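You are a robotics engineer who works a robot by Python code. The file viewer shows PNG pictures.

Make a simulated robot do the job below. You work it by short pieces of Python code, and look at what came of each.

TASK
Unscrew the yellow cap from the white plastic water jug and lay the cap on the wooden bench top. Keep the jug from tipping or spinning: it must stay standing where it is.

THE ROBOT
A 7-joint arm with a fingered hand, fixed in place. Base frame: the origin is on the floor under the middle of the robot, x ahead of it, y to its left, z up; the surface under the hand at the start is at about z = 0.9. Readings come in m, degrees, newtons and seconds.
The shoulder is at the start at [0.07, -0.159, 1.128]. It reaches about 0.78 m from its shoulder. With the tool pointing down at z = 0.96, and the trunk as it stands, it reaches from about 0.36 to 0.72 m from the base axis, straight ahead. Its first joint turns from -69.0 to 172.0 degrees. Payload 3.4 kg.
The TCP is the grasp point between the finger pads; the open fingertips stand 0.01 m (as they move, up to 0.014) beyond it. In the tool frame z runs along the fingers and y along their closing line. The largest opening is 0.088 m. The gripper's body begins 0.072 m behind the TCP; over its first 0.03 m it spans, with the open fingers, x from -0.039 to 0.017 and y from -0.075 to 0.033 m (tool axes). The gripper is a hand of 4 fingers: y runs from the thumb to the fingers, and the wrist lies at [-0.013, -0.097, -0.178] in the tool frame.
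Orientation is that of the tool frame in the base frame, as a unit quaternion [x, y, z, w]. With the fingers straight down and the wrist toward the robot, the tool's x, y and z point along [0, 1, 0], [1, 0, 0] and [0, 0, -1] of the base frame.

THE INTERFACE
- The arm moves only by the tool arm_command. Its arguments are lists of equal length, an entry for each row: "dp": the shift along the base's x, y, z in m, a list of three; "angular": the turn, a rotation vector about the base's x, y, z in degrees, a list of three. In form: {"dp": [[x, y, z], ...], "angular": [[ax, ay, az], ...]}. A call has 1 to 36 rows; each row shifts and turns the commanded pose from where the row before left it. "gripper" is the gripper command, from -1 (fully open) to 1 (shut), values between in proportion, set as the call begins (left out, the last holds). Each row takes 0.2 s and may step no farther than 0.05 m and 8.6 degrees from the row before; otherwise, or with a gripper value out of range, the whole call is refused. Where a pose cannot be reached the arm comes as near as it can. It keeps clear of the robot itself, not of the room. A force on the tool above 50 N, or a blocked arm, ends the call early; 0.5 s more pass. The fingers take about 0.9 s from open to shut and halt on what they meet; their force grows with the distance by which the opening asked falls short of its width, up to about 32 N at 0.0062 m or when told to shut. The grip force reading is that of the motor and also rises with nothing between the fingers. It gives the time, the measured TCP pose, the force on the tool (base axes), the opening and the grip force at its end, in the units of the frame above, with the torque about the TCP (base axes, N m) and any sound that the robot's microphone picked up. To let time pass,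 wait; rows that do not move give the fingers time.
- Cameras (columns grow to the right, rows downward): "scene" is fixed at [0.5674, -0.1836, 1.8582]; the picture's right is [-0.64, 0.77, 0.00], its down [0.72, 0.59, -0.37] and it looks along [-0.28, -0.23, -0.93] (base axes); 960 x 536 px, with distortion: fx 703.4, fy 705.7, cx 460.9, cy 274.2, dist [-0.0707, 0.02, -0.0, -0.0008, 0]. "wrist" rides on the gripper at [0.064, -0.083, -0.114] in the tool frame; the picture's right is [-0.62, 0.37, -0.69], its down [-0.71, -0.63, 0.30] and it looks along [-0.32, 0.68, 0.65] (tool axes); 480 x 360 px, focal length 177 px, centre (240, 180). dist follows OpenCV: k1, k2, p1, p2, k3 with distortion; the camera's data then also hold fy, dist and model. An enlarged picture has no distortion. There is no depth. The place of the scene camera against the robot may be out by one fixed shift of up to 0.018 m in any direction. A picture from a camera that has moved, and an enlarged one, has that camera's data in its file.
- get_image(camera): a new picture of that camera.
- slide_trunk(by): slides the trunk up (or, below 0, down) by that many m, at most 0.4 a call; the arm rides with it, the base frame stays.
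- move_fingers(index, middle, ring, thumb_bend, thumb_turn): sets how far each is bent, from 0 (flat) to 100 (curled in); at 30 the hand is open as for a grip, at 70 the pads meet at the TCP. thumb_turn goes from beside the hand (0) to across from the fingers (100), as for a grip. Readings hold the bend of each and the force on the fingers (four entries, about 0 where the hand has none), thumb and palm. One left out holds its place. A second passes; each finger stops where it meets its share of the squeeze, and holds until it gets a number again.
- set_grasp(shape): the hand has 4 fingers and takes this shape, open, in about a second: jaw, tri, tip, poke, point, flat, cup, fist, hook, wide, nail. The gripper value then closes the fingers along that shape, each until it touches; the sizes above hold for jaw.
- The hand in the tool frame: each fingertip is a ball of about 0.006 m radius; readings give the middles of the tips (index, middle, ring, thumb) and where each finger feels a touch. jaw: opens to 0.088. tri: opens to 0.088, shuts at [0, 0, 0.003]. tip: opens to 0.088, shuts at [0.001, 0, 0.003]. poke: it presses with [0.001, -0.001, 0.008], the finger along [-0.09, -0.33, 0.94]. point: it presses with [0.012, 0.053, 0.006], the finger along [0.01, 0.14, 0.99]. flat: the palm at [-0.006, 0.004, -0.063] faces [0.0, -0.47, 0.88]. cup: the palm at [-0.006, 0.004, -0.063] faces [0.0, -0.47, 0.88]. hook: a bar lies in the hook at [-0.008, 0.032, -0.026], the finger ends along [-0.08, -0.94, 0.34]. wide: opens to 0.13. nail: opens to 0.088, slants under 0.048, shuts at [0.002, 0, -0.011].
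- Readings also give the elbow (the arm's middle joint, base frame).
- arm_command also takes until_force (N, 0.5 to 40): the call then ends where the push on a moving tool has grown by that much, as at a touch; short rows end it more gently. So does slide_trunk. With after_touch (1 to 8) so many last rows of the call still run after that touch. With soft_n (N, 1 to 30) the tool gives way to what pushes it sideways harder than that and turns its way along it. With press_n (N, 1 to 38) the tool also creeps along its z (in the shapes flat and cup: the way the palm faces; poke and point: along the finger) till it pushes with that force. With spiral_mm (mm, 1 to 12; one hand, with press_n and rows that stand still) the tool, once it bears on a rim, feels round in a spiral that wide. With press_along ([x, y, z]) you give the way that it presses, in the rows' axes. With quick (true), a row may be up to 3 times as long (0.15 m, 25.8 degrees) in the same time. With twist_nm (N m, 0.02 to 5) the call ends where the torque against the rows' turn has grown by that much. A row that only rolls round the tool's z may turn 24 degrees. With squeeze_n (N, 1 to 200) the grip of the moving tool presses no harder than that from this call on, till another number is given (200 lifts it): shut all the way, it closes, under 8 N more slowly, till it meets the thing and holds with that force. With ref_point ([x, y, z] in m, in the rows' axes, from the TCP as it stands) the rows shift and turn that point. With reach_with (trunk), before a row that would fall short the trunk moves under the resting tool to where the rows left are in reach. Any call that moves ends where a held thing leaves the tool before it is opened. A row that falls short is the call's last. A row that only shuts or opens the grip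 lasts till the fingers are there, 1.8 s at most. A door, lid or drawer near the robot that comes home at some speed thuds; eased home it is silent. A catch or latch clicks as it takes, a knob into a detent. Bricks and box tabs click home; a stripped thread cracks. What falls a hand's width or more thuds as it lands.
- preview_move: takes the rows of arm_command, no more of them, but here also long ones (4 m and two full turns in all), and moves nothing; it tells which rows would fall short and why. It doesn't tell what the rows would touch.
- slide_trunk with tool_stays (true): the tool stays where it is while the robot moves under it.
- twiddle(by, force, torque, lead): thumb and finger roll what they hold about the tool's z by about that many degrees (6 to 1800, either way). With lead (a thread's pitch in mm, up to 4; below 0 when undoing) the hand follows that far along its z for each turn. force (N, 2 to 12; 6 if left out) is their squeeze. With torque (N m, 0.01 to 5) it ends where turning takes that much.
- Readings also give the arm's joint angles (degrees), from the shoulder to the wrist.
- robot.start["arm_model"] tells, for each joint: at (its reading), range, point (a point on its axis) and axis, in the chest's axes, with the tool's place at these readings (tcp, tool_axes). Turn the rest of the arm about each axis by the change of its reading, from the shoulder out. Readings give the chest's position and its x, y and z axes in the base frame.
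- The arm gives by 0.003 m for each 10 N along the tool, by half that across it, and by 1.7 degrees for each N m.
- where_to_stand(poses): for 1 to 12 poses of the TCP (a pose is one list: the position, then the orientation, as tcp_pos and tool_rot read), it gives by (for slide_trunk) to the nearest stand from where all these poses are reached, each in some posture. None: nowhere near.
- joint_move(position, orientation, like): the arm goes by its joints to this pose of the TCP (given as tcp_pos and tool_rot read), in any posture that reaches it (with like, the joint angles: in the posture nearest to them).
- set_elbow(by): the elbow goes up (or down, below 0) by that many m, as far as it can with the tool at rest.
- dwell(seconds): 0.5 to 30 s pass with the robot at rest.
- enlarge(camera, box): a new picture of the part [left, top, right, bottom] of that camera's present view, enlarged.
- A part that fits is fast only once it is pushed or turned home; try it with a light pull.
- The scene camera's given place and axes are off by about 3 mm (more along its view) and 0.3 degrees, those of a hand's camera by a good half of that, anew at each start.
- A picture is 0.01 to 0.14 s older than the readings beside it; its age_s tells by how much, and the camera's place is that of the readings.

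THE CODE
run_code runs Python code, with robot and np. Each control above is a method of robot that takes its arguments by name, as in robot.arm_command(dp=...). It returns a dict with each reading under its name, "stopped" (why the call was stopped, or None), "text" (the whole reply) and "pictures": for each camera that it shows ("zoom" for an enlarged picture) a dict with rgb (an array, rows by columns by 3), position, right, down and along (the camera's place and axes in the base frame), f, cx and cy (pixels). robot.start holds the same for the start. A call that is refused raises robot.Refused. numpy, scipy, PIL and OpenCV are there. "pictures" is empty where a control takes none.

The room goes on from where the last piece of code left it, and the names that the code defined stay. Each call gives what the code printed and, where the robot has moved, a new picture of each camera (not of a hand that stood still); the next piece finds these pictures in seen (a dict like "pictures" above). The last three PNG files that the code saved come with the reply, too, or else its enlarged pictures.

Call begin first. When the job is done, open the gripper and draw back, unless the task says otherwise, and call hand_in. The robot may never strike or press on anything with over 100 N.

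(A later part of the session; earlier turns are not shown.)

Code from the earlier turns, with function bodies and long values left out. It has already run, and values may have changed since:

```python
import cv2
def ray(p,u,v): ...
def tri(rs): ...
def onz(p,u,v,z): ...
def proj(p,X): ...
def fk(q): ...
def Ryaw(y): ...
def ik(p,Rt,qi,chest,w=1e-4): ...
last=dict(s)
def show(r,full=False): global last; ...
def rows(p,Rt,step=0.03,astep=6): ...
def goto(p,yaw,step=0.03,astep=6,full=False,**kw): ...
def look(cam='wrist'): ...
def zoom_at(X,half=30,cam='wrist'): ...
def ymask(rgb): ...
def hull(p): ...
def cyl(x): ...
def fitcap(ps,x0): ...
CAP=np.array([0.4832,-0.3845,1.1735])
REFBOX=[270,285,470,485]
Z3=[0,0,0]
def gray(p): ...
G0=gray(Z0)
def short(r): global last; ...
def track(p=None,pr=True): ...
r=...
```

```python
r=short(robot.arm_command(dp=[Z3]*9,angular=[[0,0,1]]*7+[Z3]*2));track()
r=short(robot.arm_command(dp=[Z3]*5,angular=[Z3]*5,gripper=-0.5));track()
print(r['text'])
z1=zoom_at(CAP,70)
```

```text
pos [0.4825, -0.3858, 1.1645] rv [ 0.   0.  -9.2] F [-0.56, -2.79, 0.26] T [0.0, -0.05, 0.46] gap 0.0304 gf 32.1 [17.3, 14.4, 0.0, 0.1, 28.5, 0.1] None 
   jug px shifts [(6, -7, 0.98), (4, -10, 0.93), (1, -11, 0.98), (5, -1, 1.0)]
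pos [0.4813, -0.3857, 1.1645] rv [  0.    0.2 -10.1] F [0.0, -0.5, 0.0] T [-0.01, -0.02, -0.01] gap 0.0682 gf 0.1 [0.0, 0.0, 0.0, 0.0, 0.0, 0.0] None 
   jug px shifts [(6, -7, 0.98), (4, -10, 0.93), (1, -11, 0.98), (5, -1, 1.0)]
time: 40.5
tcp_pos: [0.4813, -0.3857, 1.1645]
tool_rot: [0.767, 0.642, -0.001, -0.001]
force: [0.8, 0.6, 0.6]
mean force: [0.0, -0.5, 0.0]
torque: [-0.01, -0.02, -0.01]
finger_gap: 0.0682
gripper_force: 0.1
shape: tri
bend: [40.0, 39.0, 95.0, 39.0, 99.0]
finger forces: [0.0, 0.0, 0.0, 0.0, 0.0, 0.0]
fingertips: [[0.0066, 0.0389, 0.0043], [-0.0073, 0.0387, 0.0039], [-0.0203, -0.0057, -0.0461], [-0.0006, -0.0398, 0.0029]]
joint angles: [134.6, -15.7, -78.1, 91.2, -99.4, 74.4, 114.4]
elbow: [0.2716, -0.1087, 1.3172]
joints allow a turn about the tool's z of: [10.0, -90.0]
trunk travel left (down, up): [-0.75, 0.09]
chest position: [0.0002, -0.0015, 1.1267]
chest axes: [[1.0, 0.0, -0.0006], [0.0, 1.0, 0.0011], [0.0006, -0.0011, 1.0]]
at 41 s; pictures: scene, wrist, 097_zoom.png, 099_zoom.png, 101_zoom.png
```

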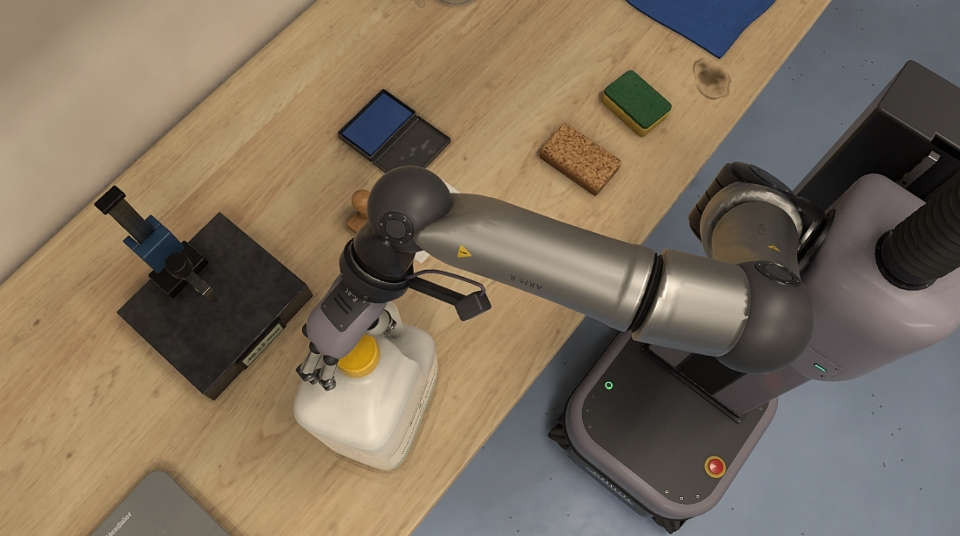

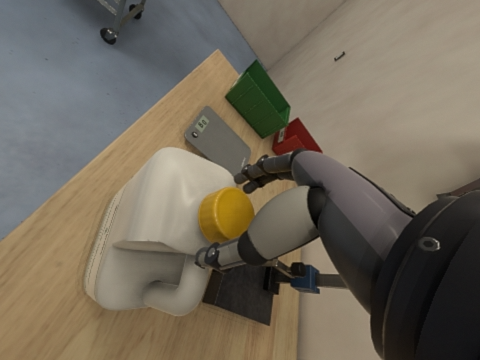

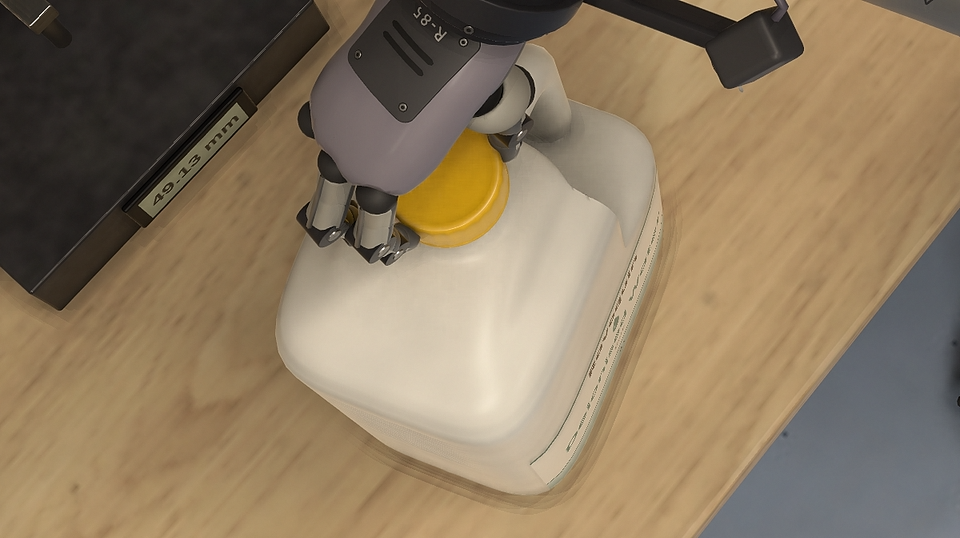

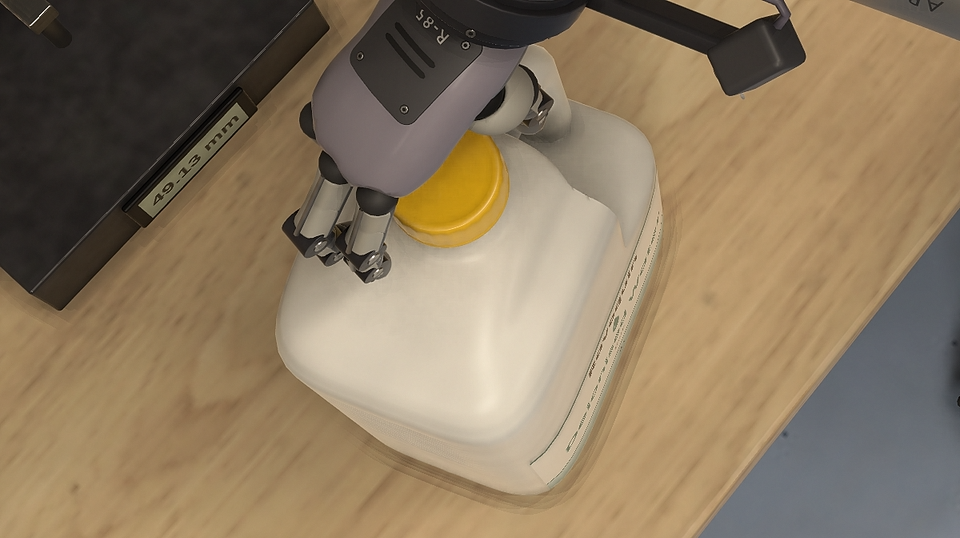

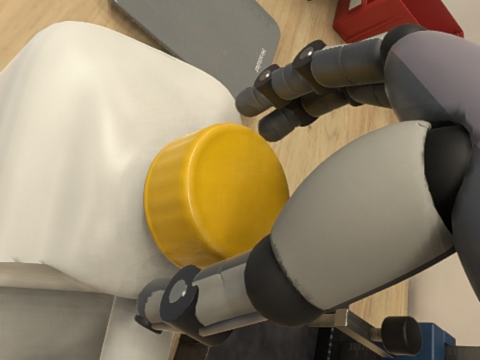

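```python
r=short(robot.arm_command(dp=[[0,-0.0005,0.0015],Z3],angular=[Z3,Z3]))
r=short(robot.arm_command(dp=[Z3]*4,angular=[Z3]*4,gripper=1,squeeze_n=8))
print(r['fingertips'],r.get('touch'))
r=short(robot.arm_command(dp=[Z3]*5,angular=[Z3]*5,gripper=1,squeeze_n=200));track()
print(r['fingertips'],r.get('touch'))
for i in range(6):
    r=short(robot.arm_command(dp=[[0,0,-0.0015],Z3,Z3,Z3],angular=[Z3]*4))
    print('    ',r['fingertips'],r.get('touch'))
    if r['mean force'][2]>20 or r['stopped']: break
track()
z1=zoom_at(CAP,70)
```

```text
pos [0.4832, -0.3873, 1.1661] rv [  0.    0.2 -10.1] F [0.2, -0.4, -0.2] T [0.01, -0.01, -0.03] gap 0.0682 gf 0.1 [0.0, 0.0, 0.0, 0.0, 0.0, 0.0] None 
pos [0.4837, -0.3873, 1.1662] rv [  0.    0.2 -10.1] F [0.53, -0.21, -0.02] T [0.0, 0.0, -0.07] gap 0.0393 gf 7.7 [3.4, 5.2, 0.1, 0.0, 7.0, 0.0] None 
[[0.008, 0.025, 0.0029], [-0.0075, 0.0259, 0.004], [-0.0207, -0.0042, -0.0548], [-0.0001, -0.029, 0.0027]] [[0.007, 0.0212, 0.0026], [-0.0058, 0.0218, 0.0044], None, [-0.0015, -0.0247, 0.0035]]
pos [0.4831, -0.3874, 1.1661] rv [  0.1   0.2 -10.3] F [0.84, -1.32, -0.08] T [-0.02, 0.03, -0.15] gap 0.0313 gf 32.1 [14.3, 18.7, 0.0, 0.0, 31.9, 0.0] None 
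   jug px shifts [(6, -7, 0.98), (4, -10, 0.93), (1, -11, 0.98), (5, -1, 1.0)]
[[0.0092, 0.0242, 0.003], [-0.0066, 0.0251, 0.0026], [-0.0203, -0.0023, -0.0552], [0.0012, -0.0272, 0.0028]] [[0.0073, 0.0211, 0.0036], [-0.0067, 0.0217, 0.0028], None, [0.0002, -0.0239, 0.0025]]
pos [0.4832, -0.3874, 1.1659] rv [  0.1   0.1 -10.3] F [-0.41, -2.43, -0.04] T [0.0, 0.02, -0.14] gap 0.0313 gf 32.2 [14.0, 18.1, 0.0, 0.0, 31.9, 0.0] None 
     [[0.0092, 0.0242, 0.003], [-0.0066, 0.0251, 0.0026], [-0.0203, -0.0023, -0.0552], [0.0012, -0.0272, 0.0028]] [[0.0077, 0.0209, 0.0028], [-0.0066, 0.0214, 0.0032], None, [0.0001, -0.0233, 0.0022]]
pos [0.4832, -0.3875, 1.1658] rv [  0.    0.2 -10.3] F [-0.11, -2.89, 1.47] T [-0.04, 0.04, -0.11] gap 0.0313 gf 31.9 [14.4, 17.9, 0.0, 0.1, 31.4, 0.0] None 
     [[0.0092, 0.0242, 0.003], [-0.0066, 0.0251, 0.0026], [-0.0203, -0.0023, -0.0552], [0.0012, -0.0272, 0.0028]] [[0.0074, 0.0213, 0.0028], [-0.0061, 0.0219, 0.0027], None, [0.0007, -0.024, 0.0019]]
pos [0.4824, -0.3866, 1.1656] rv [ -0.1   0.1 -10.1] F [1.61, -3.08, 4.37] T [-0.02, 0.01, -0.09] gap 0.0314 gf 31.8 [15.1, 18.3, 0.0, 0.1, 31.0, 0.1] None 
     [[0.0092, 0.0242, 0.003], [-0.0066, 0.0251, 0.0026], [-0.0203, -0.0023, -0.0552], [0.0012, -0.0272, 0.0028]] [[0.0079, 0.0214, 0.0034], [-0.0056, 0.0222, 0.0027], None, [0.0012, -0.0237, 0.0013]]
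pos [0.4823, -0.3867, 1.1654] rv [ -0.2   0.  -10.1] F [1.68, -2.99, 6.65] T [0.01, 0.01, -0.09] gap 0.0314 gf 31.6 [15.6, 18.7, 0.1, 0.0, 31.0, 0.1] None 
     [[0.0092, 0.0242, 0.003], [-0.0066, 0.0251, 0.0026], [-0.0203, -0.0023, -0.0552], [0.0012, -0.0272, 0.0028]] [[0.0078, 0.0201, 0.0025], [-0.0057, 0.0212, 0.0031], None, [0.0008, -0.0239, 0.0027]]
pos [0.4823, -0.3866, 1.1653] rv [ -0.2  -0.2 -10.1] F [1.7, -3.22, 8.78] T [-0.01, 0.03, -0.07] gap 0.0314 gf 32.0 [15.4, 18.8, 0.0, 0.0, 31.2, 0.0] None 
     [[0.0092, 0.0242, 0.003], [-0.0066, 0.0251, 0.0026], [-0.0203, -0.0023, -0.0552], [0.0012, -0.0272, 0.0028]] [[0.008, 0.0215, 0.0032], [-0.0059, 0.0219, 0.0029], None, [0.0019, -0.0242, 0.0023]]
pos [0.4823, -0.3865, 1.1652] rv [ -0.2  -0.2 -10.1] F [1.91, -3.88, 10.59] T [0.02, 0.07, -0.06] gap 0.0314 gf 32.0 [15.4, 18.8, 0.0, 0.0, 31.3, 0.0] None 
     [[0.0092, 0.0242, 0.003], [-0.0066, 0.0251, 0.0026], [-0.0203, -0.0023, -0.0552], [0.0012, -0.0272, 0.0028]] [[0.0074, 0.0212, 0.0032], [-0.0058, 0.0227, 0.0031], None, [0.001, -0.0234, 0.0017]]
   jug px shifts [(6, -7, 0.98), (4, -10, 0.93), (1, -11, 0.98), (5, -1, 1.0)]
at 50 s; pictures: scene, wrist, 106_zoom.png, 113_zoom.png, 115_zoom.png
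```

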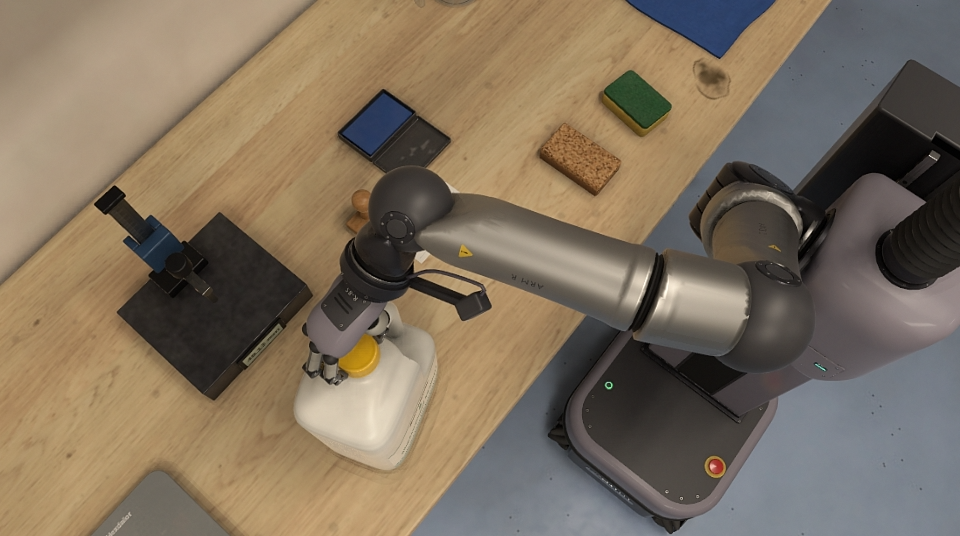

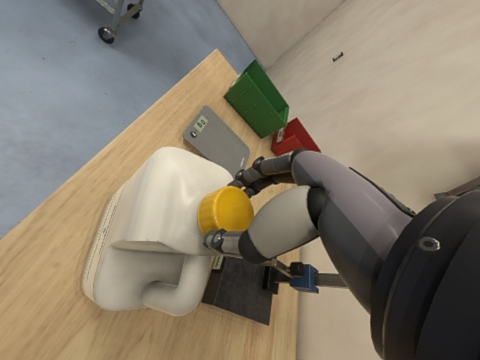

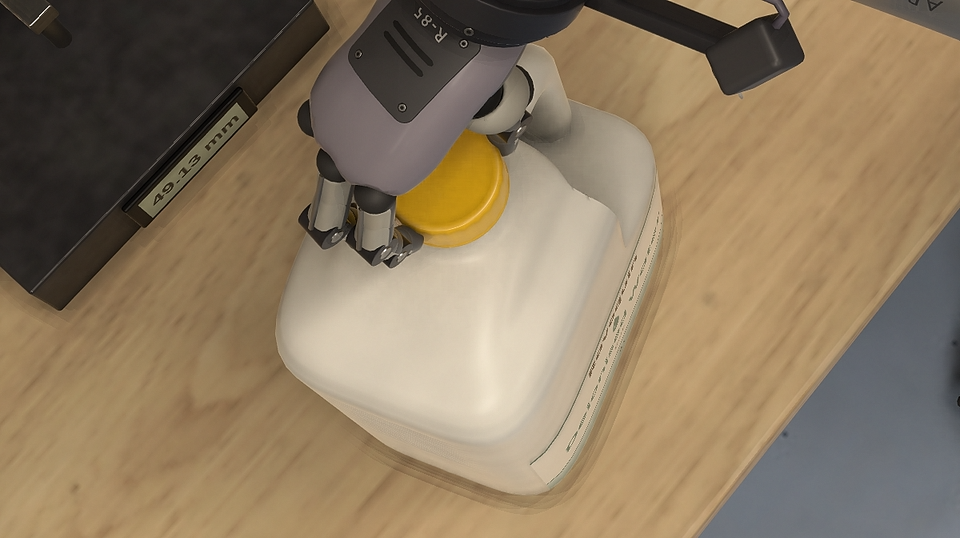

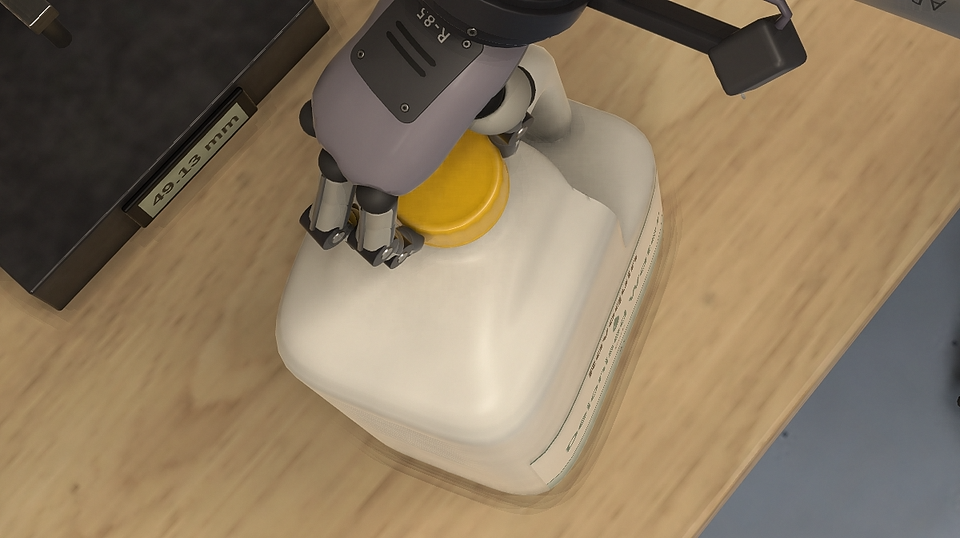

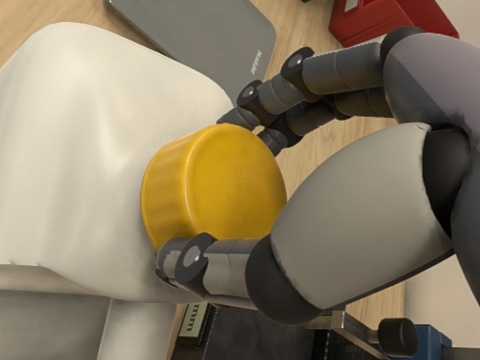

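```python
tot=np.zeros(3)
def servo_dp(F,fz,kl=0.00025,kz=0.0005,mx=0.003):
    d=np.array([F[0]*kl,F[1]*kl,-(fz-F[2])*kz])
    return np.clip(d,[-0.001,-0.001,-mx],[0.001,0.001,mx])
def step(fz,ang=0,n=1,hold=3):
    global tot
    F=np.array(last.get('mean force',last['force']))
    d=servo_dp(F,fz);tot=tot+d
    return short(robot.arm_command(dp=[list(map(float,d/n))]*n+[Z3]*hold,angular=[[0,0,ang/n]]*n+[Z3]*hold))
for i in range(8):
    r=step(25)
    F=np.array(r['mean force'])
    if r['stopped'] or r['tcp_pos'][2]<1.160 or (abs(F[2]-25)<2 and np.hypot(*F[:2])<1.2): break
print(tot,r['fingertips']);track()
```

```text
pos [0.4832, -0.3846, 1.1647] rv [ -0.3  -0.3 -10.2] F [1.73, -3.46, 16.3] T [0.01, 0.04, 0.0] gap 0.0324 gf 32.1 [16.6, 18.6, 0.0, 0.0, 32.2, 0.0] None 
pos [0.4832, -0.3847, 1.1643] rv [ -0.6  -0.6 -10.1] F [2.31, -0.45, 19.79] T [0.0, 0.02, 0.03] gap 0.0327 gf 32.3 [17.3, 18.7, 0.0, 0.1, 32.7, 0.0] None 
pos [0.4827, -0.3862, 1.1628] rv [ -0.8  -0.6 -10.1] F [0.7, 0.01, 22.57] T [-0.01, 0.09, -0.01] gap 0.0327 gf 32.0 [16.7, 18.4, 0.0, 0.1, 33.1, 0.0] None 
pos [0.4827, -0.3861, 1.1626] rv [ -0.7  -0.7 -10.1] F [1.69, -1.3, 24.75] T [0.01, 0.06, 0.02] gap 0.0327 gf 32.0 [16.8, 18.7, 0.1, 0.1, 33.3, 0.0] None 
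pos [0.4828, -0.3862, 1.1626] rv [ -0.7  -0.7 -10.1] F [1.05, -0.62, 24.97] T [-0.02, 0.06, 0.01] gap 0.0327 gf 31.9 [16.8, 18.6, 0.0, 0.0, 33.4, 0.1] None 
pos [0.4828, -0.3862, 1.1626] rv [ -0.7  -0.7 -10.1] F [0.73, -0.59, 24.64] T [-0.01, 0.03, 0.01] gap 0.0327 gf 32.2 [16.8, 18.7, 0.0, 0.2, 33.3, 0.0] None 
[ 0.0023 -0.0024 -0.01  ] [[0.0067, 0.0239, 0.0034], [-0.0071, 0.0258, 0.0022], [-0.0203, -0.0023, -0.0552], [0.0002, -0.027, 0.0019]]
   jug px shifts [(6, -7, 0.98), (4, -10, 0.93), (1, -11, 0.98), (5, -1, 1.0)]
at 56 s; pictures: scene, wrist, 123_zoom.png
```

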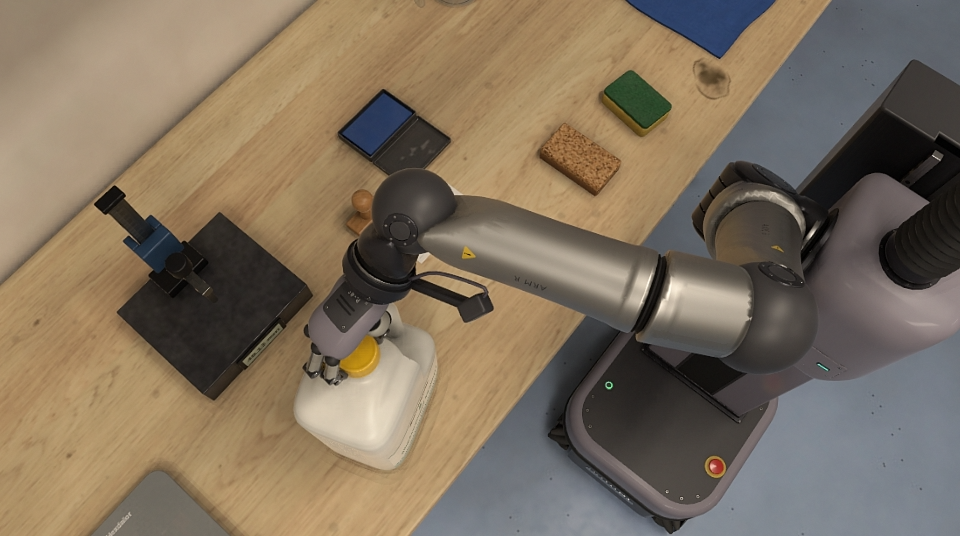

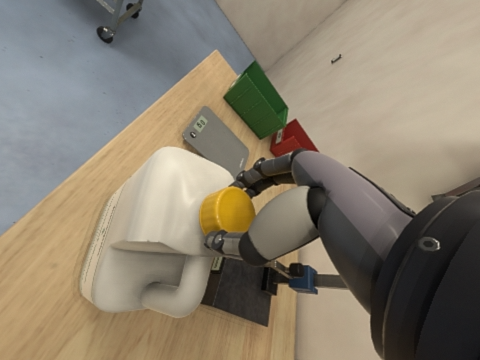

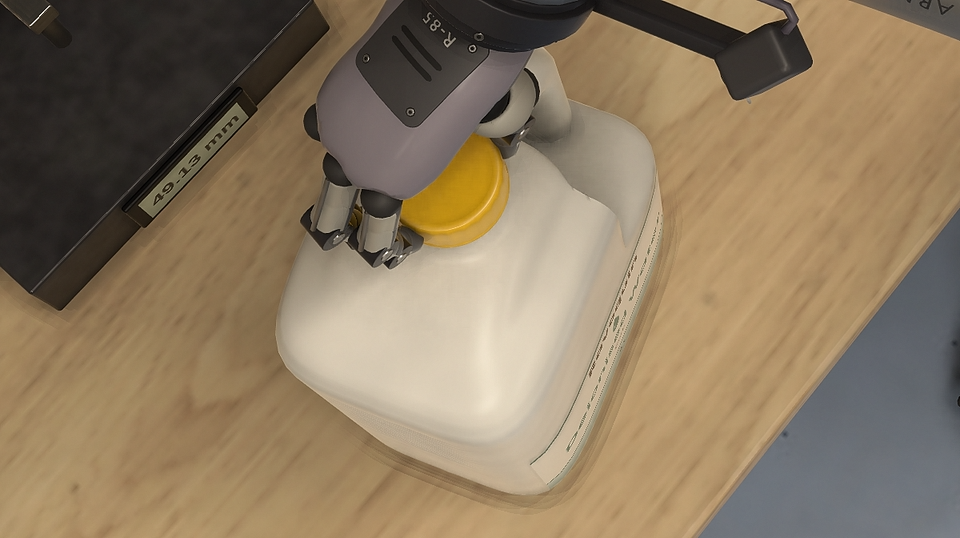

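```python
Gs=G0
G0=gray(robot.enlarge(camera='scene',box=REFBOX)['pictures']['zoom'])
for i in range(12):
    r=step(25,2,2,3)
    print('    ',r['fingertips'][0],r['fingertips'][1],r['fingertips'][3])
    if track()>3 or r['stopped'] or r['tcp_pos'][2]<1.159: break
print(tot)
z1=zoom_at(CAP,70)
```

```text
pos [0.4828, -0.3865, 1.1625] rv [-0.6 -0.4 -8.2] F [1.06, -1.17, 25.27] T [0.04, 0.09, -0.07] gap 0.0328 gf 32.5 [17.2, 18.3, 0.0, 0.0, 33.3, 0.0] None 
     [0.0067, 0.0239, 0.0034] [-0.0073, 0.0252, 0.0038] [0.0023, -0.027, 0.0023]
   jug px shifts [(0, 0, 1.0), (0, 0, 1.0), (0, 0, 1.0), (0, 0, 1.0)]
pos [0.4835, -0.3868, 1.1642] rv [-0.6 -0.4 -6.2] F [1.15, -0.82, 24.42] T [0.04, 0.1, -0.12] gap 0.0328 gf 32.3 [17.9, 17.8, 0.0, 0.0, 33.6, 0.0] None 
     [0.0067, 0.0239, 0.0034] [-0.0085, 0.0239, 0.003] [0.0033, -0.027, 0.0015]
   jug px shifts [(0, 0, 1.0), (0, 0, 1.0), (0, 0, 1.0), (0, 0, 1.0)]
pos [0.4836, -0.3873, 1.1641] rv [-0.7 -0.6 -4.1] F [0.52, -0.85, 24.45] T [0.06, 0.13, -0.16] gap 0.0328 gf 32.7 [17.9, 17.6, 0.0, 0.1, 34.1, 0.0] None 
     [0.0067, 0.0239, 0.0034] [-0.0085, 0.0239, 0.003] [0.0037, -0.0269, 0.0016]
   jug px shifts [(0, 0, 1.0), (0, 0, 1.0), (0, 0, 0.99), (0, 0, 1.0)]
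pos [0.4824, -0.3871, 1.1631] rv [-0.5 -0.3 -2.3] F [-0.01, -1.44, 24.94] T [-0.01, 0.11, -0.17] gap 0.0329 gf 31.7 [17.6, 17.7, 0.1, 0.0, 34.2, 0.0] None 
     [0.0057, 0.0242, 0.0025] [-0.0085, 0.0239, 0.003] [0.0047, -0.027, 0.0016]
   jug px shifts [(0, 0, 1.0), (0, 0, 1.0), (0, 0, 0.99), (0, 0, 1.0)]
pos [0.4825, -0.3876, 1.1631] rv [-0.6 -0.7 -0.3] F [-0.1, -2.02, 25.17] T [0.1, 0.12, -0.21] gap 0.0328 gf 32.0 [17.5, 17.8, 0.0, 0.0, 34.4, 0.1] None 
     [0.0057, 0.0242, 0.0025] [-0.0075, 0.0235, 0.0027] [0.008, -0.0271, 0.0021]
   jug px shifts [(0, 0, 1.0), (0, 0, 1.0), (0, 0, 0.98), (0, 0, 1.0)]
pos [0.4835, -0.3877, 1.1632] rv [-0.4 -0.7  1.8] F [0.54, -1.85, 25.53] T [0.07, 0.14, -0.22] gap 0.0328 gf 31.8 [18.1, 18.0, 0.1, 0.0, 34.4, 0.0] None 
     [0.0057, 0.0242, 0.0025] [-0.0075, 0.0235, 0.0027] [0.0076, -0.027, 0.0026]
   jug px shifts [(0, 0, 1.0), (0, 0, 1.0), (0, 0, 0.98), (0, 0, 1.0)]
pos [0.4838, -0.3886, 1.1633] rv [-0.7 -0.4  3.7] F [0.76, -1.08, 23.33] T [0.08, 0.1, -0.23] gap 0.0324 gf 32.2 [18.3, 17.8, 0.1, 0.0, 34.3, 0.1] None 
     [0.0057, 0.0242, 0.0025] [-0.0075, 0.0235, 0.0027] [0.0086, -0.0265, 0.002]
   jug px shifts [(0, 0, 1.0), (0, 0, 1.0), (0, 0, 0.98), (0, 0, 1.0)]
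pos [0.4839, -0.389, 1.1631] rv [-0.6 -0.5  5.4] F [1.05, -1.82, 25.37] T [0.13, 0.11, -0.28] gap 0.033 gf 32.3 [17.9, 18.3, 0.0, 0.0, 34.4, 0.0] None 
     [0.0057, 0.0242, 0.0025] [-0.0083, 0.0218, 0.0018] [0.0102, -0.0269, 0.0015]
   jug px shifts [(0, 0, 1.0), (0, 0, 1.0), (0, 0, 0.98), (0, 0, 1.0)]
pos [0.4848, -0.39, 1.1637] rv [-0.6 -0.7  7.4] F [-0.06, -1.74, 25.33] T [0.11, 0.15, -0.29] gap 0.0327 gf 32.6 [17.7, 18.4, 0.0, 0.1, 34.8, 0.0] None 
     [0.0057, 0.0242, 0.0025] [-0.0093, 0.0226, 0.0018] [0.0117, -0.0271, 0.0018]
   jug px shifts [(0, 0, 1.0), (0, 0, 1.0), (0, 0, 0.97), (0, 0, 1.0)]
pos [0.4852, -0.3905, 1.1637] rv [-0.6 -0.6  9.3] F [1.29, -3.13, 24.71] T [0.08, 0.04, -0.27] gap 0.0323 gf 32.5 [17.7, 18.1, 0.0, 0.0, 33.1, 0.0] None 
     [0.0057, 0.0242, 0.0025] [-0.0086, 0.0209, 0.0015] [0.0124, -0.0258, 0.0004]
   jug px shifts [(0, 0, 1.0), (0, 0, 1.0), (0, 0, 0.97), (0, 0, 1.0)]
pos [0.4837, -0.3917, 1.1628] rv [-0.7 -0.6 11.4] F [0.47, -2.28, 25.48] T [0.12, 0.08, -0.31] gap 0.0322 gf 31.9 [17.3, 18.0, 0.1, 0.0, 34.0, 0.0] None 
     [0.0047, 0.0244, 0.0036] [-0.0086, 0.0209, 0.0015] [0.015, -0.0258, 0.0007]
   jug px shifts [(0, 0, 1.0), (0, 0, 1.0), (1, 0, 0.96), (0, 0, 1.0)]
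pos [0.4851, -0.3917, 1.1632] rv [-0.4 -0.9 13.3] F [1.8, -2.52, 24.1] T [0.14, 0.1, -0.32] gap 0.0322 gf 32.3 [18.3, 18.6, 0.0, 0.0, 34.5, 0.1] None 
     [0.0047, 0.0244, 0.0036] [-0.0086, 0.0209, 0.0015] [0.0162, -0.0259, 0.0009]
   jug px shifts [(0, 0, 1.0), (0, 0, 1.0), (1, 0, 0.96), (0, 0, 1.0)]
[ 0.0042 -0.0071 -0.0106]
at 69 s; pictures: scene, wrist, 147_zoom.png, 149_zoom.png, 151_zoom.png
```

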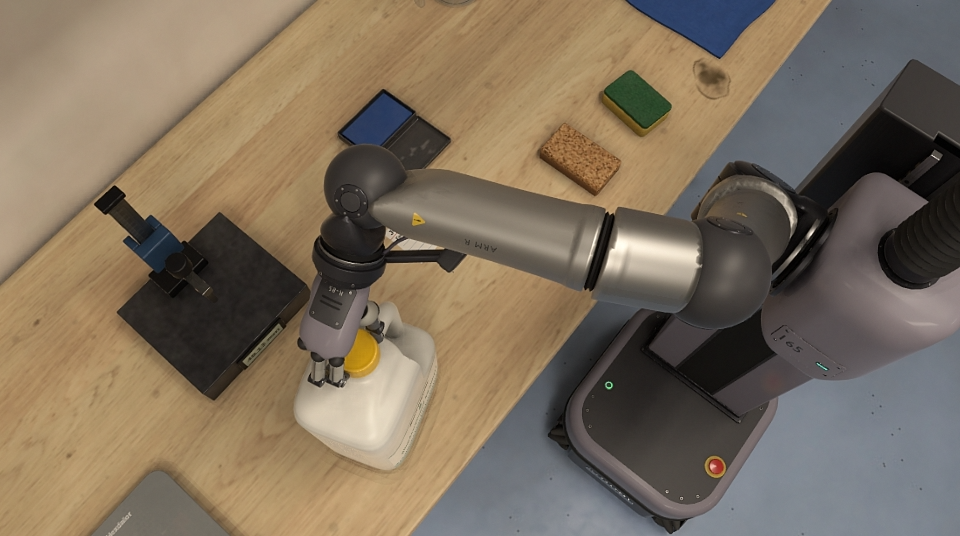

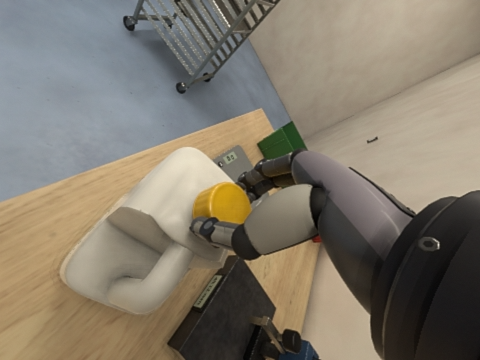

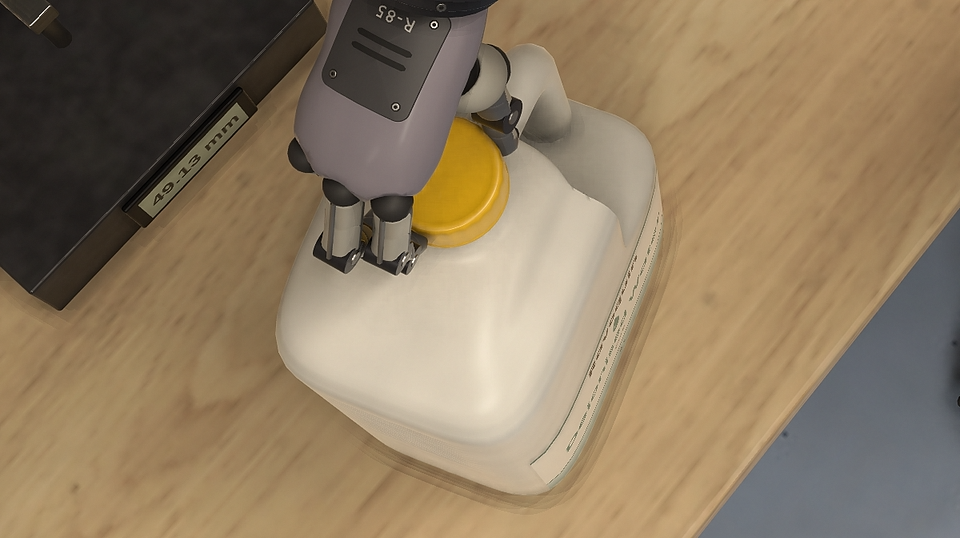

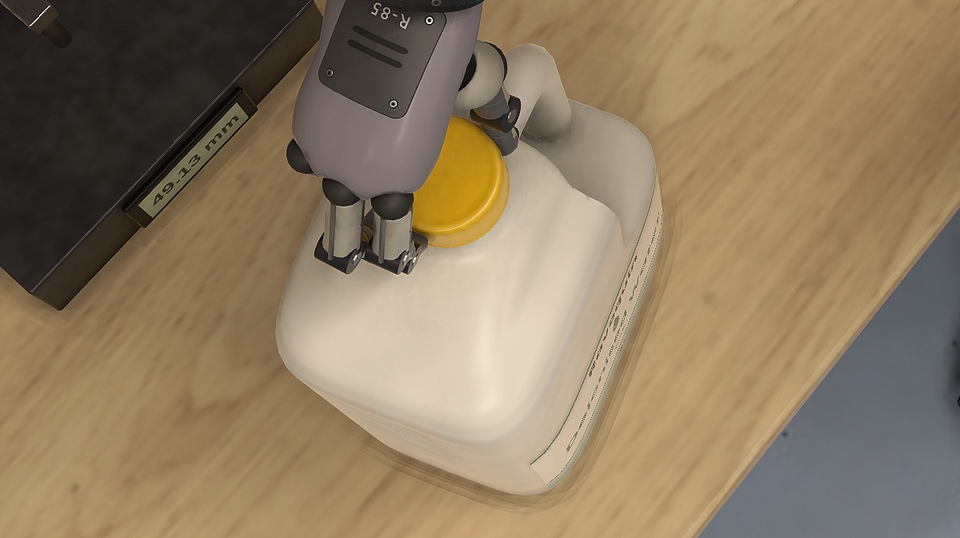

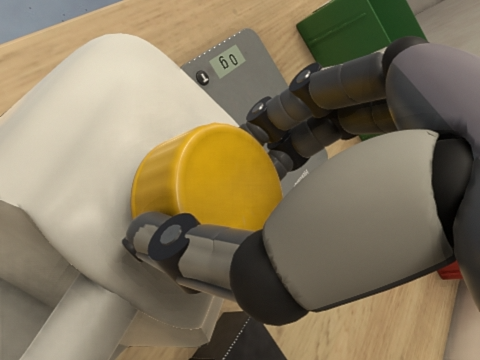

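```python
print(last['text'])
for i in range(12):
    r=step(25,-2,2,3)
    print('    ',r['fingertips'][0],r['fingertips'][1],r['fingertips'][3],r['bend'])
    if track(pr=False)>3 or r['stopped'] or r['tcp_pos'][2]<1.159 or r['torque'][2]>0.1: break
print(tot);track()
```

```text
time: 69.2
tcp_pos: [0.4851, -0.3917, 1.1632]
tool_rot: [0.62, 0.784, 0.003, 0.008]
force: [1.2, -2.3, 23.8]
mean force: [1.8, -2.52, 24.1]
torque: [0.14, 0.1, -0.32]
finger_gap: 0.0322
gripper_force: 32.3
shape: tri
bend: [54.0, 58.0, 100.0, 55.0, 90.0]
finger forces: [18.3, 18.6, 0.0, 0.0, 34.5, 0.1]
fingertips: [[0.0047, 0.0244, 0.0036], [-0.0086, 0.0209, 0.0015], [-0.0203, -0.0023, -0.0552], [0.0162, -0.0259, 0.0009]]
touch: [[0.0061, 0.0207, 0.0028], [-0.0057, 0.019, 0.0051], -, [0.0148, -0.0241, 0.0008]]
joint angles: [136.6, -5.4, -73.3, 82.0, -99.9, 83.4, 95.1]
elbow: [0.2689, -0.1593, 1.3252]
joints allow a turn about the tool's z of: [40.0, -60.0]
trunk travel left (down, up): [-0.75, 0.09]
chest position: [-0.0026, 0.0018, 1.1271]
chest axes: [[1.0, 0.0, 0.0021], [0.0, 1.0, -0.0004], [-0.0021, 0.0004, 1.0]]
pos [0.485, -0.3915, 1.1631] rv [-0.5 -0.8 12. ] F [1.76, -1.92, 25.79] T [0.12, 0.1, -0.13] gap 0.0323 gf 32.3 [17.9, 18.4, 0.0, 0.0, 33.3, 0.0] None 
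     [0.0047, 0.0244, 0.0036] [-0.0086, 0.0209, 0.0015] [0.0162, -0.0259, 0.0009] [54.0, 58.0, 100.0, 55.0, 91.0]
pos [0.485, -0.3914, 1.1628] rv [-0.6 -0.7 10.1] F [-0.72, -1.21, 24.56] T [0.13, 0.09, -0.01] gap 0.0322 gf 32.1 [16.8, 18.3, 0.1, 0.0, 34.5, 0.0] None 
     [0.0063, 0.0239, 0.0027] [-0.0074, 0.021, 0.0013] [0.0148, -0.026, 0.0011] [54.0, 57.0, 100.0, 55.0, 91.0]
pos [0.4848, -0.3913, 1.1627] rv [-0.5 -0.6  8.2] F [-0.24, 0.33, 25.52] T [0.18, 0.08, -0.01] gap 0.032 gf 32.1 [17.1, 18.5, 0.0, 0.1, 34.7, 0.0] None 
     [0.0063, 0.0239, 0.0027] [-0.0074, 0.021, 0.0013] [0.014, -0.0273, 0.0023] [54.0, 57.0, 100.0, 55.0, 92.0]
pos [0.4846, -0.3909, 1.163] rv [-0.6 -0.5  6.1] F [-1.1, 1.35, 22.97] T [0.14, 0.08, 0.05] gap 0.032 gf 32.3 [16.4, 18.3, 0.0, 0.2, 34.7, 0.0] None 
     [0.0063, 0.0239, 0.0027] [-0.0074, 0.021, 0.0013] [0.013, -0.0267, 0.0021] [54.0, 57.0, 100.0, 55.0, 93.0]
pos [0.4841, -0.3896, 1.1619] rv [-0.6 -0.5  4.1] F [-0.21, 1.25, 26.37] T [0.17, 0.12, 0.1] gap 0.0323 gf 32.2 [17.3, 18.7, 0.0, 0.1, 35.1, 0.1] None 
     [0.0063, 0.0239, 0.0027] [-0.0071, 0.0222, 0.0018] [0.011, -0.0267, 0.0018] [54.0, 56.0, 100.0, 55.0, 93.0]
pos [0.4839, -0.3891, 1.162] rv [-0.5 -0.6  2.3] F [-1.09, 1.22, 24.73] T [0.15, 0.14, 0.12] gap 0.0323 gf 31.6 [17.0, 18.7, 0.1, 0.0, 35.1, 0.1] None 
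     [0.007, 0.0229, 0.0036] [-0.0071, 0.0222, 0.0018] [0.01, -0.0272, 0.0011] [54.0, 56.0, 100.0, 55.0, 94.0]
[ 0.0045 -0.0078 -0.011 ]
   jug px shifts [(0, 0, 1.0), (0, 0, 1.0), (0, 0, 0.98), (0, 0, 1.0)]
at 76 s; pictures: scene, wrist, 162_zoom.png, 164_zoom.png, 165_zoom.png
```

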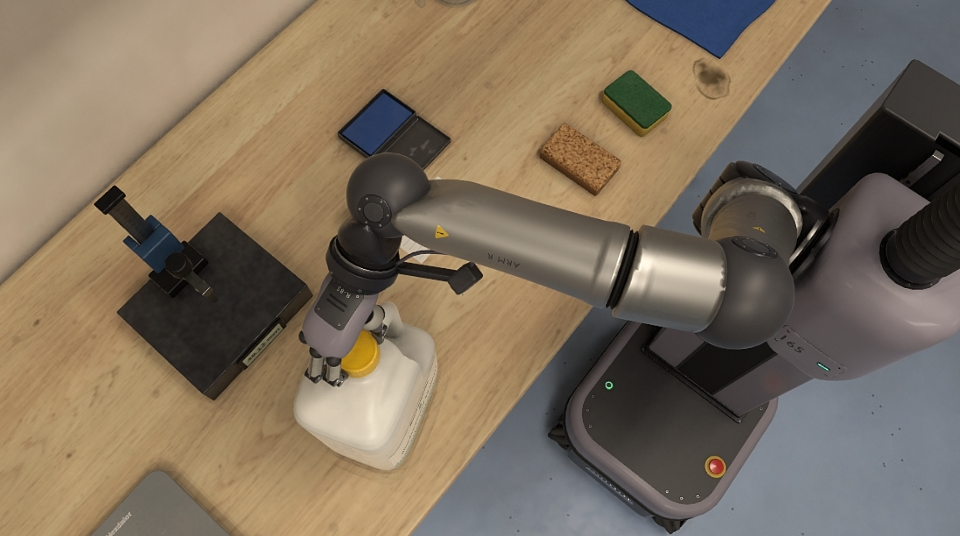

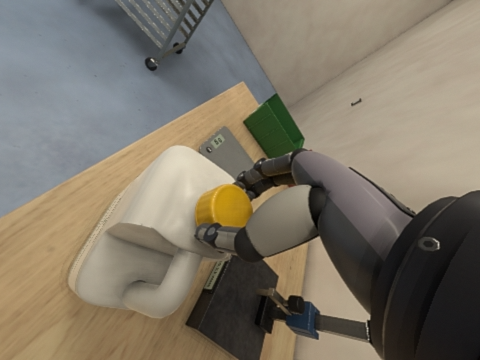

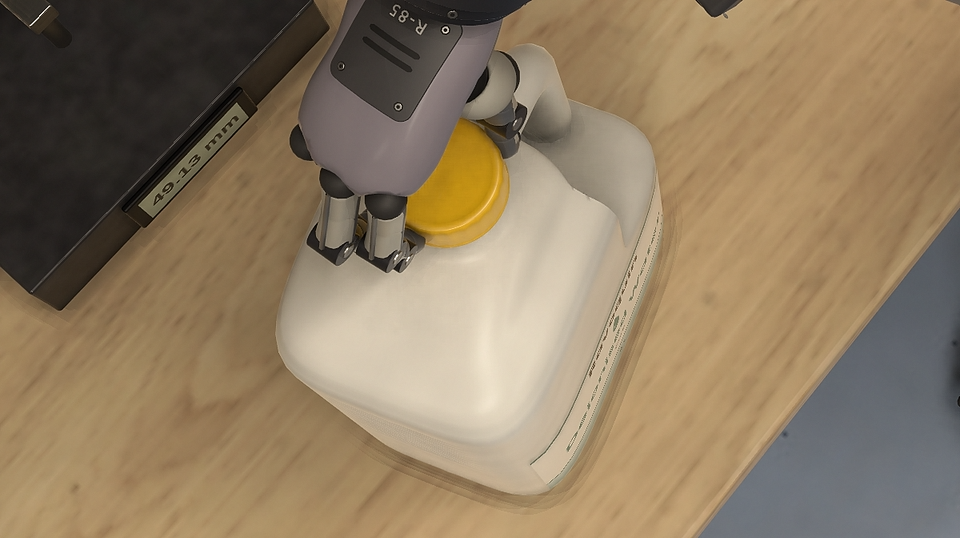

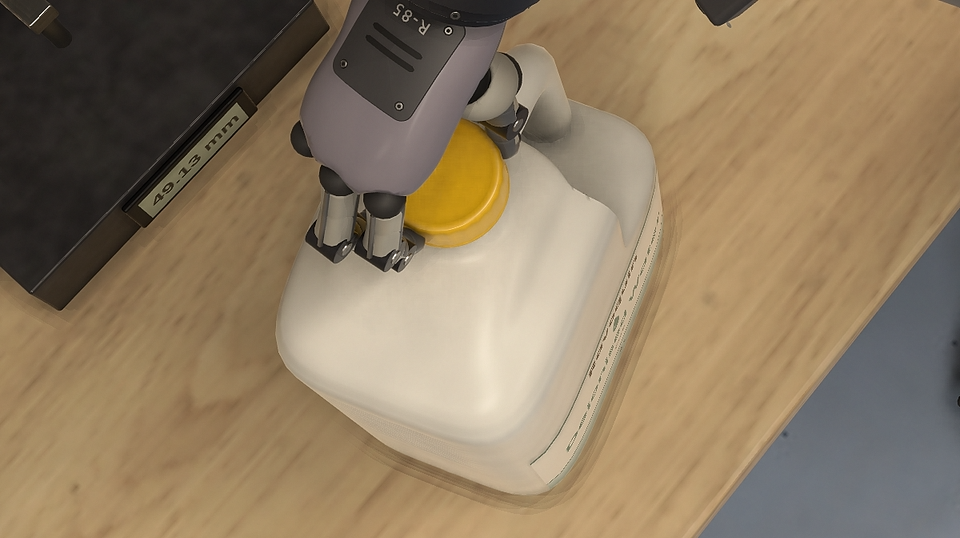

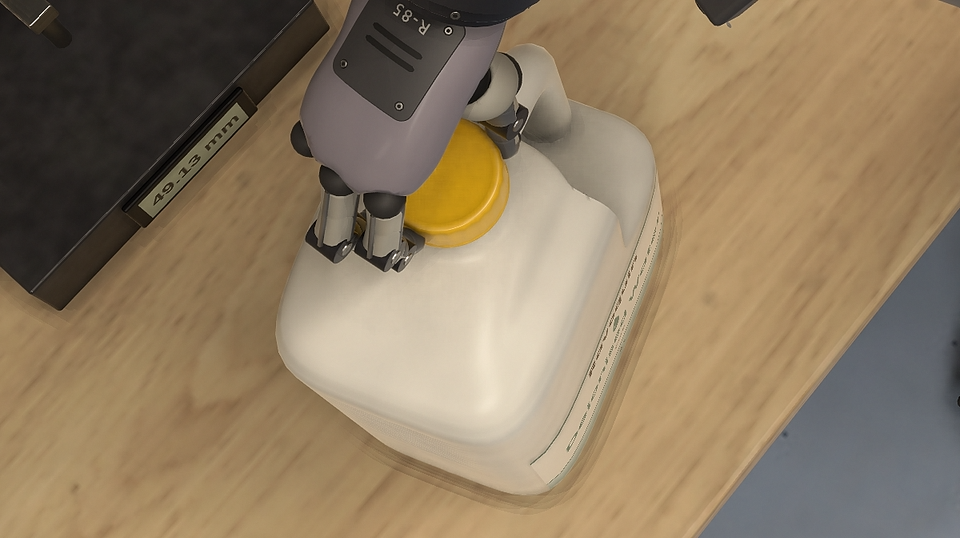

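```python
for i in range(5):
    r=step(22,-2,2,2)
    print('    ',r['fingertips'][0],r['fingertips'][1],r['fingertips'][3],r['bend'])
    if r['stopped'] or r['torque'][2]>0.35: break
for i in range(9):
    r=step(0,0,1,3)
    print('    ',r['fingertips'][3],r['bend'])
    if r['mean force'][2]<2: break
track()
r=short(robot.arm_command(dp=[Z3]*5,angular=[Z3]*5,gripper=-0.8));track()
r=short(robot.arm_command(dp=[[0,0,0.012]]*3,angular=[Z3]*3))
r=goto([0.4834,-0.383,1.2003],-25)
zc=zoom_at(CAP,60)
print(tot)
```

```text
pos [0.4842, -0.3881, 1.1637] rv [-0.6 -0.2  0.5] F [-2.04, 0.84, 22.81] T [0.11, 0.13, 0.1] gap 0.0323 gf 31.9 [15.8, 18.8, 0.0, 0.0, 35.1, 0.0] None 
     [0.0066, 0.0234, 0.003] [-0.0072, 0.0223, 0.0029] [0.009, -0.0272, 0.0013] [55.0, 56.0, 100.0, 55.0, 95.0]
pos [0.484, -0.3878, 1.1638] rv [-0.2 -0.4 -1.3] F [-1.95, 1.76, 20.98] T [0.1, 0.19, 0.14] gap 0.032 gf 32.3 [16.0, 18.7, 0.0, 0.0, 34.9, 0.0] None 
     [0.0077, 0.0231, 0.0036] [-0.0079, 0.023, 0.0028] [0.008, -0.0271, 0.0017] [55.0, 56.0, 100.0, 55.0, 96.0]
pos [0.4833, -0.3872, 1.1628] rv [-0.2 -0.3 -3.6] F [-1.35, 1.73, 21.99] T [0.09, 0.15, 0.18] gap 0.0321 gf 31.7 [15.8, 19.1, 0.0, 0.0, 34.8, 0.0] None 
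     [0.0071, 0.0232, 0.0037] [-0.0079, 0.023, 0.0028] [0.0065, -0.0271, 0.0017] [55.0, 55.0, 100.0, 55.0, 96.0]
pos [0.4831, -0.3867, 1.1628] rv [-0.6 -0.4 -5.7] F [-0.43, 2.62, 22.52] T [0.13, 0.19, 0.15] gap 0.0323 gf 31.8 [16.2, 19.2, 0.0, 0.0, 34.5, 0.0] None 
     [0.0071, 0.0232, 0.0037] [-0.0072, 0.0237, 0.003] [0.0053, -0.027, 0.0021] [55.0, 55.0, 100.0, 55.0, 97.0]
pos [0.4836, -0.388, 1.1622] rv [-0.5 -0.5 -7.7] F [-0.73, 3.0, 20.93] T [0.07, 0.13, 0.13] gap 0.0323 gf 32.0 [15.9, 19.3, 0.0, 0.0, 34.8, 0.1] None 
     [0.0071, 0.0232, 0.0037] [-0.0071, 0.0237, 0.0027] [0.0031, -0.027, 0.0018] [55.0, 54.0, 100.0, 55.0, 98.0]
pos [0.4836, -0.3879, 1.1624] rv [-0.4 -0.2 -7.7] F [-0.6, 3.1, 18.14] T [0.03, 0.14, 0.15] gap 0.0323 gf 32.1 [15.9, 19.1, 0.0, 0.1, 34.8, 0.0] None 
     [0.0031, -0.027, 0.0018] [55.0, 54.0, 100.0, 55.0, 98.0]
pos [0.4834, -0.3872, 1.1634] rv [-0.4 -0.1 -7.9] F [-0.86, 2.95, 13.14] T [0.08, 0.06, 0.12] gap 0.0323 gf 31.9 [15.8, 18.7, 0.1, 0.1, 34.0, 0.1] None 
     [0.0031, -0.027, 0.0018] [55.0, 54.0, 100.0, 55.0, 98.0]
pos [0.4836, -0.3872, 1.1638] rv [-0.4 -0.1 -7.7] F [-1.9, 2.77, 7.95] T [-0.01, 0.07, 0.14] gap 0.0326 gf 32.1 [15.7, 17.5, 0.1, 0.0, 33.5, 0.0] None 
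     [0.0031, -0.027, 0.0018] [55.0, 54.0, 100.0, 55.0, 98.0]
pos [0.484, -0.3859, 1.1647] rv [-0.2  0.1 -7.7] F [-2.25, 2.53, 3.2] T [0.01, 0.02, 0.13] gap 0.0322 gf 31.6 [15.1, 16.8, 0.1, 0.0, 33.4, 0.0] None 
     [0.0029, -0.0278, 0.0022] [55.0, 54.0, 100.0, 55.0, 99.0]
pos [0.484, -0.3859, 1.1649] rv [-0.2  0.  -8. ] F [-2.08, 1.32, 0.75] T [0.03, 0.02, 0.11] gap 0.0322 gf 31.9 [15.2, 16.9, 0.0, 0.0, 33.0, 0.0] None 
     [0.0029, -0.0278, 0.0022] [55.0, 54.0, 100.0, 55.0, 99.0]
   jug px shifts [(0, 0, 1.0), (0, 0, 1.0), (0, 0, 1.0), (0, 0, 1.0)]
pos [0.4842, -0.3879, 1.1635] rv [-0.2  0.  -8.1] F [-0.26, 0.34, 0.35] T [0.01, -0.02, 0.02] gap 0.0796 gf 0.1 [0.1, 0.0, 0.0, 0.1, 0.0, 0.0] None 
   jug px shifts [(0, 0, 1.0), (0, 0, 1.0), (0, 0, 1.0), (0, 0, 1.0)]
pos [0.4844, -0.3874, 1.1988] rv [-0.2  0.  -8.1] F [0.4, 0.3, -0.3] T [0.0, -0.01, 0.01] gap 0.0796 gf 0.0 [0.1, 0.0, 0.0, 0.0, 0.0, 0.0] None 
t 89.8 pos [0.4826, -0.3829, 1.1989] rv [  0.    0.2 -24.7] F [0.0, -0.3, -0.1] T [-0.01, -0.01, 0.01] gap 0.0796 gf 0.0 stop None
   q [132.9, -19.5, -84.0, 88.3, -103.8, 73.6, 133.0] chest [0.0005, -0.0016, 1.1274] ff [0.1, 0.0, 0.1, 0.1, 0.0, 0.1]
[ 0.0012 -0.0022  0.0041]
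at 90 s; pictures: scene, wrist, 177_zoom.png, 179_zoom.png, 183_zoom.png
```

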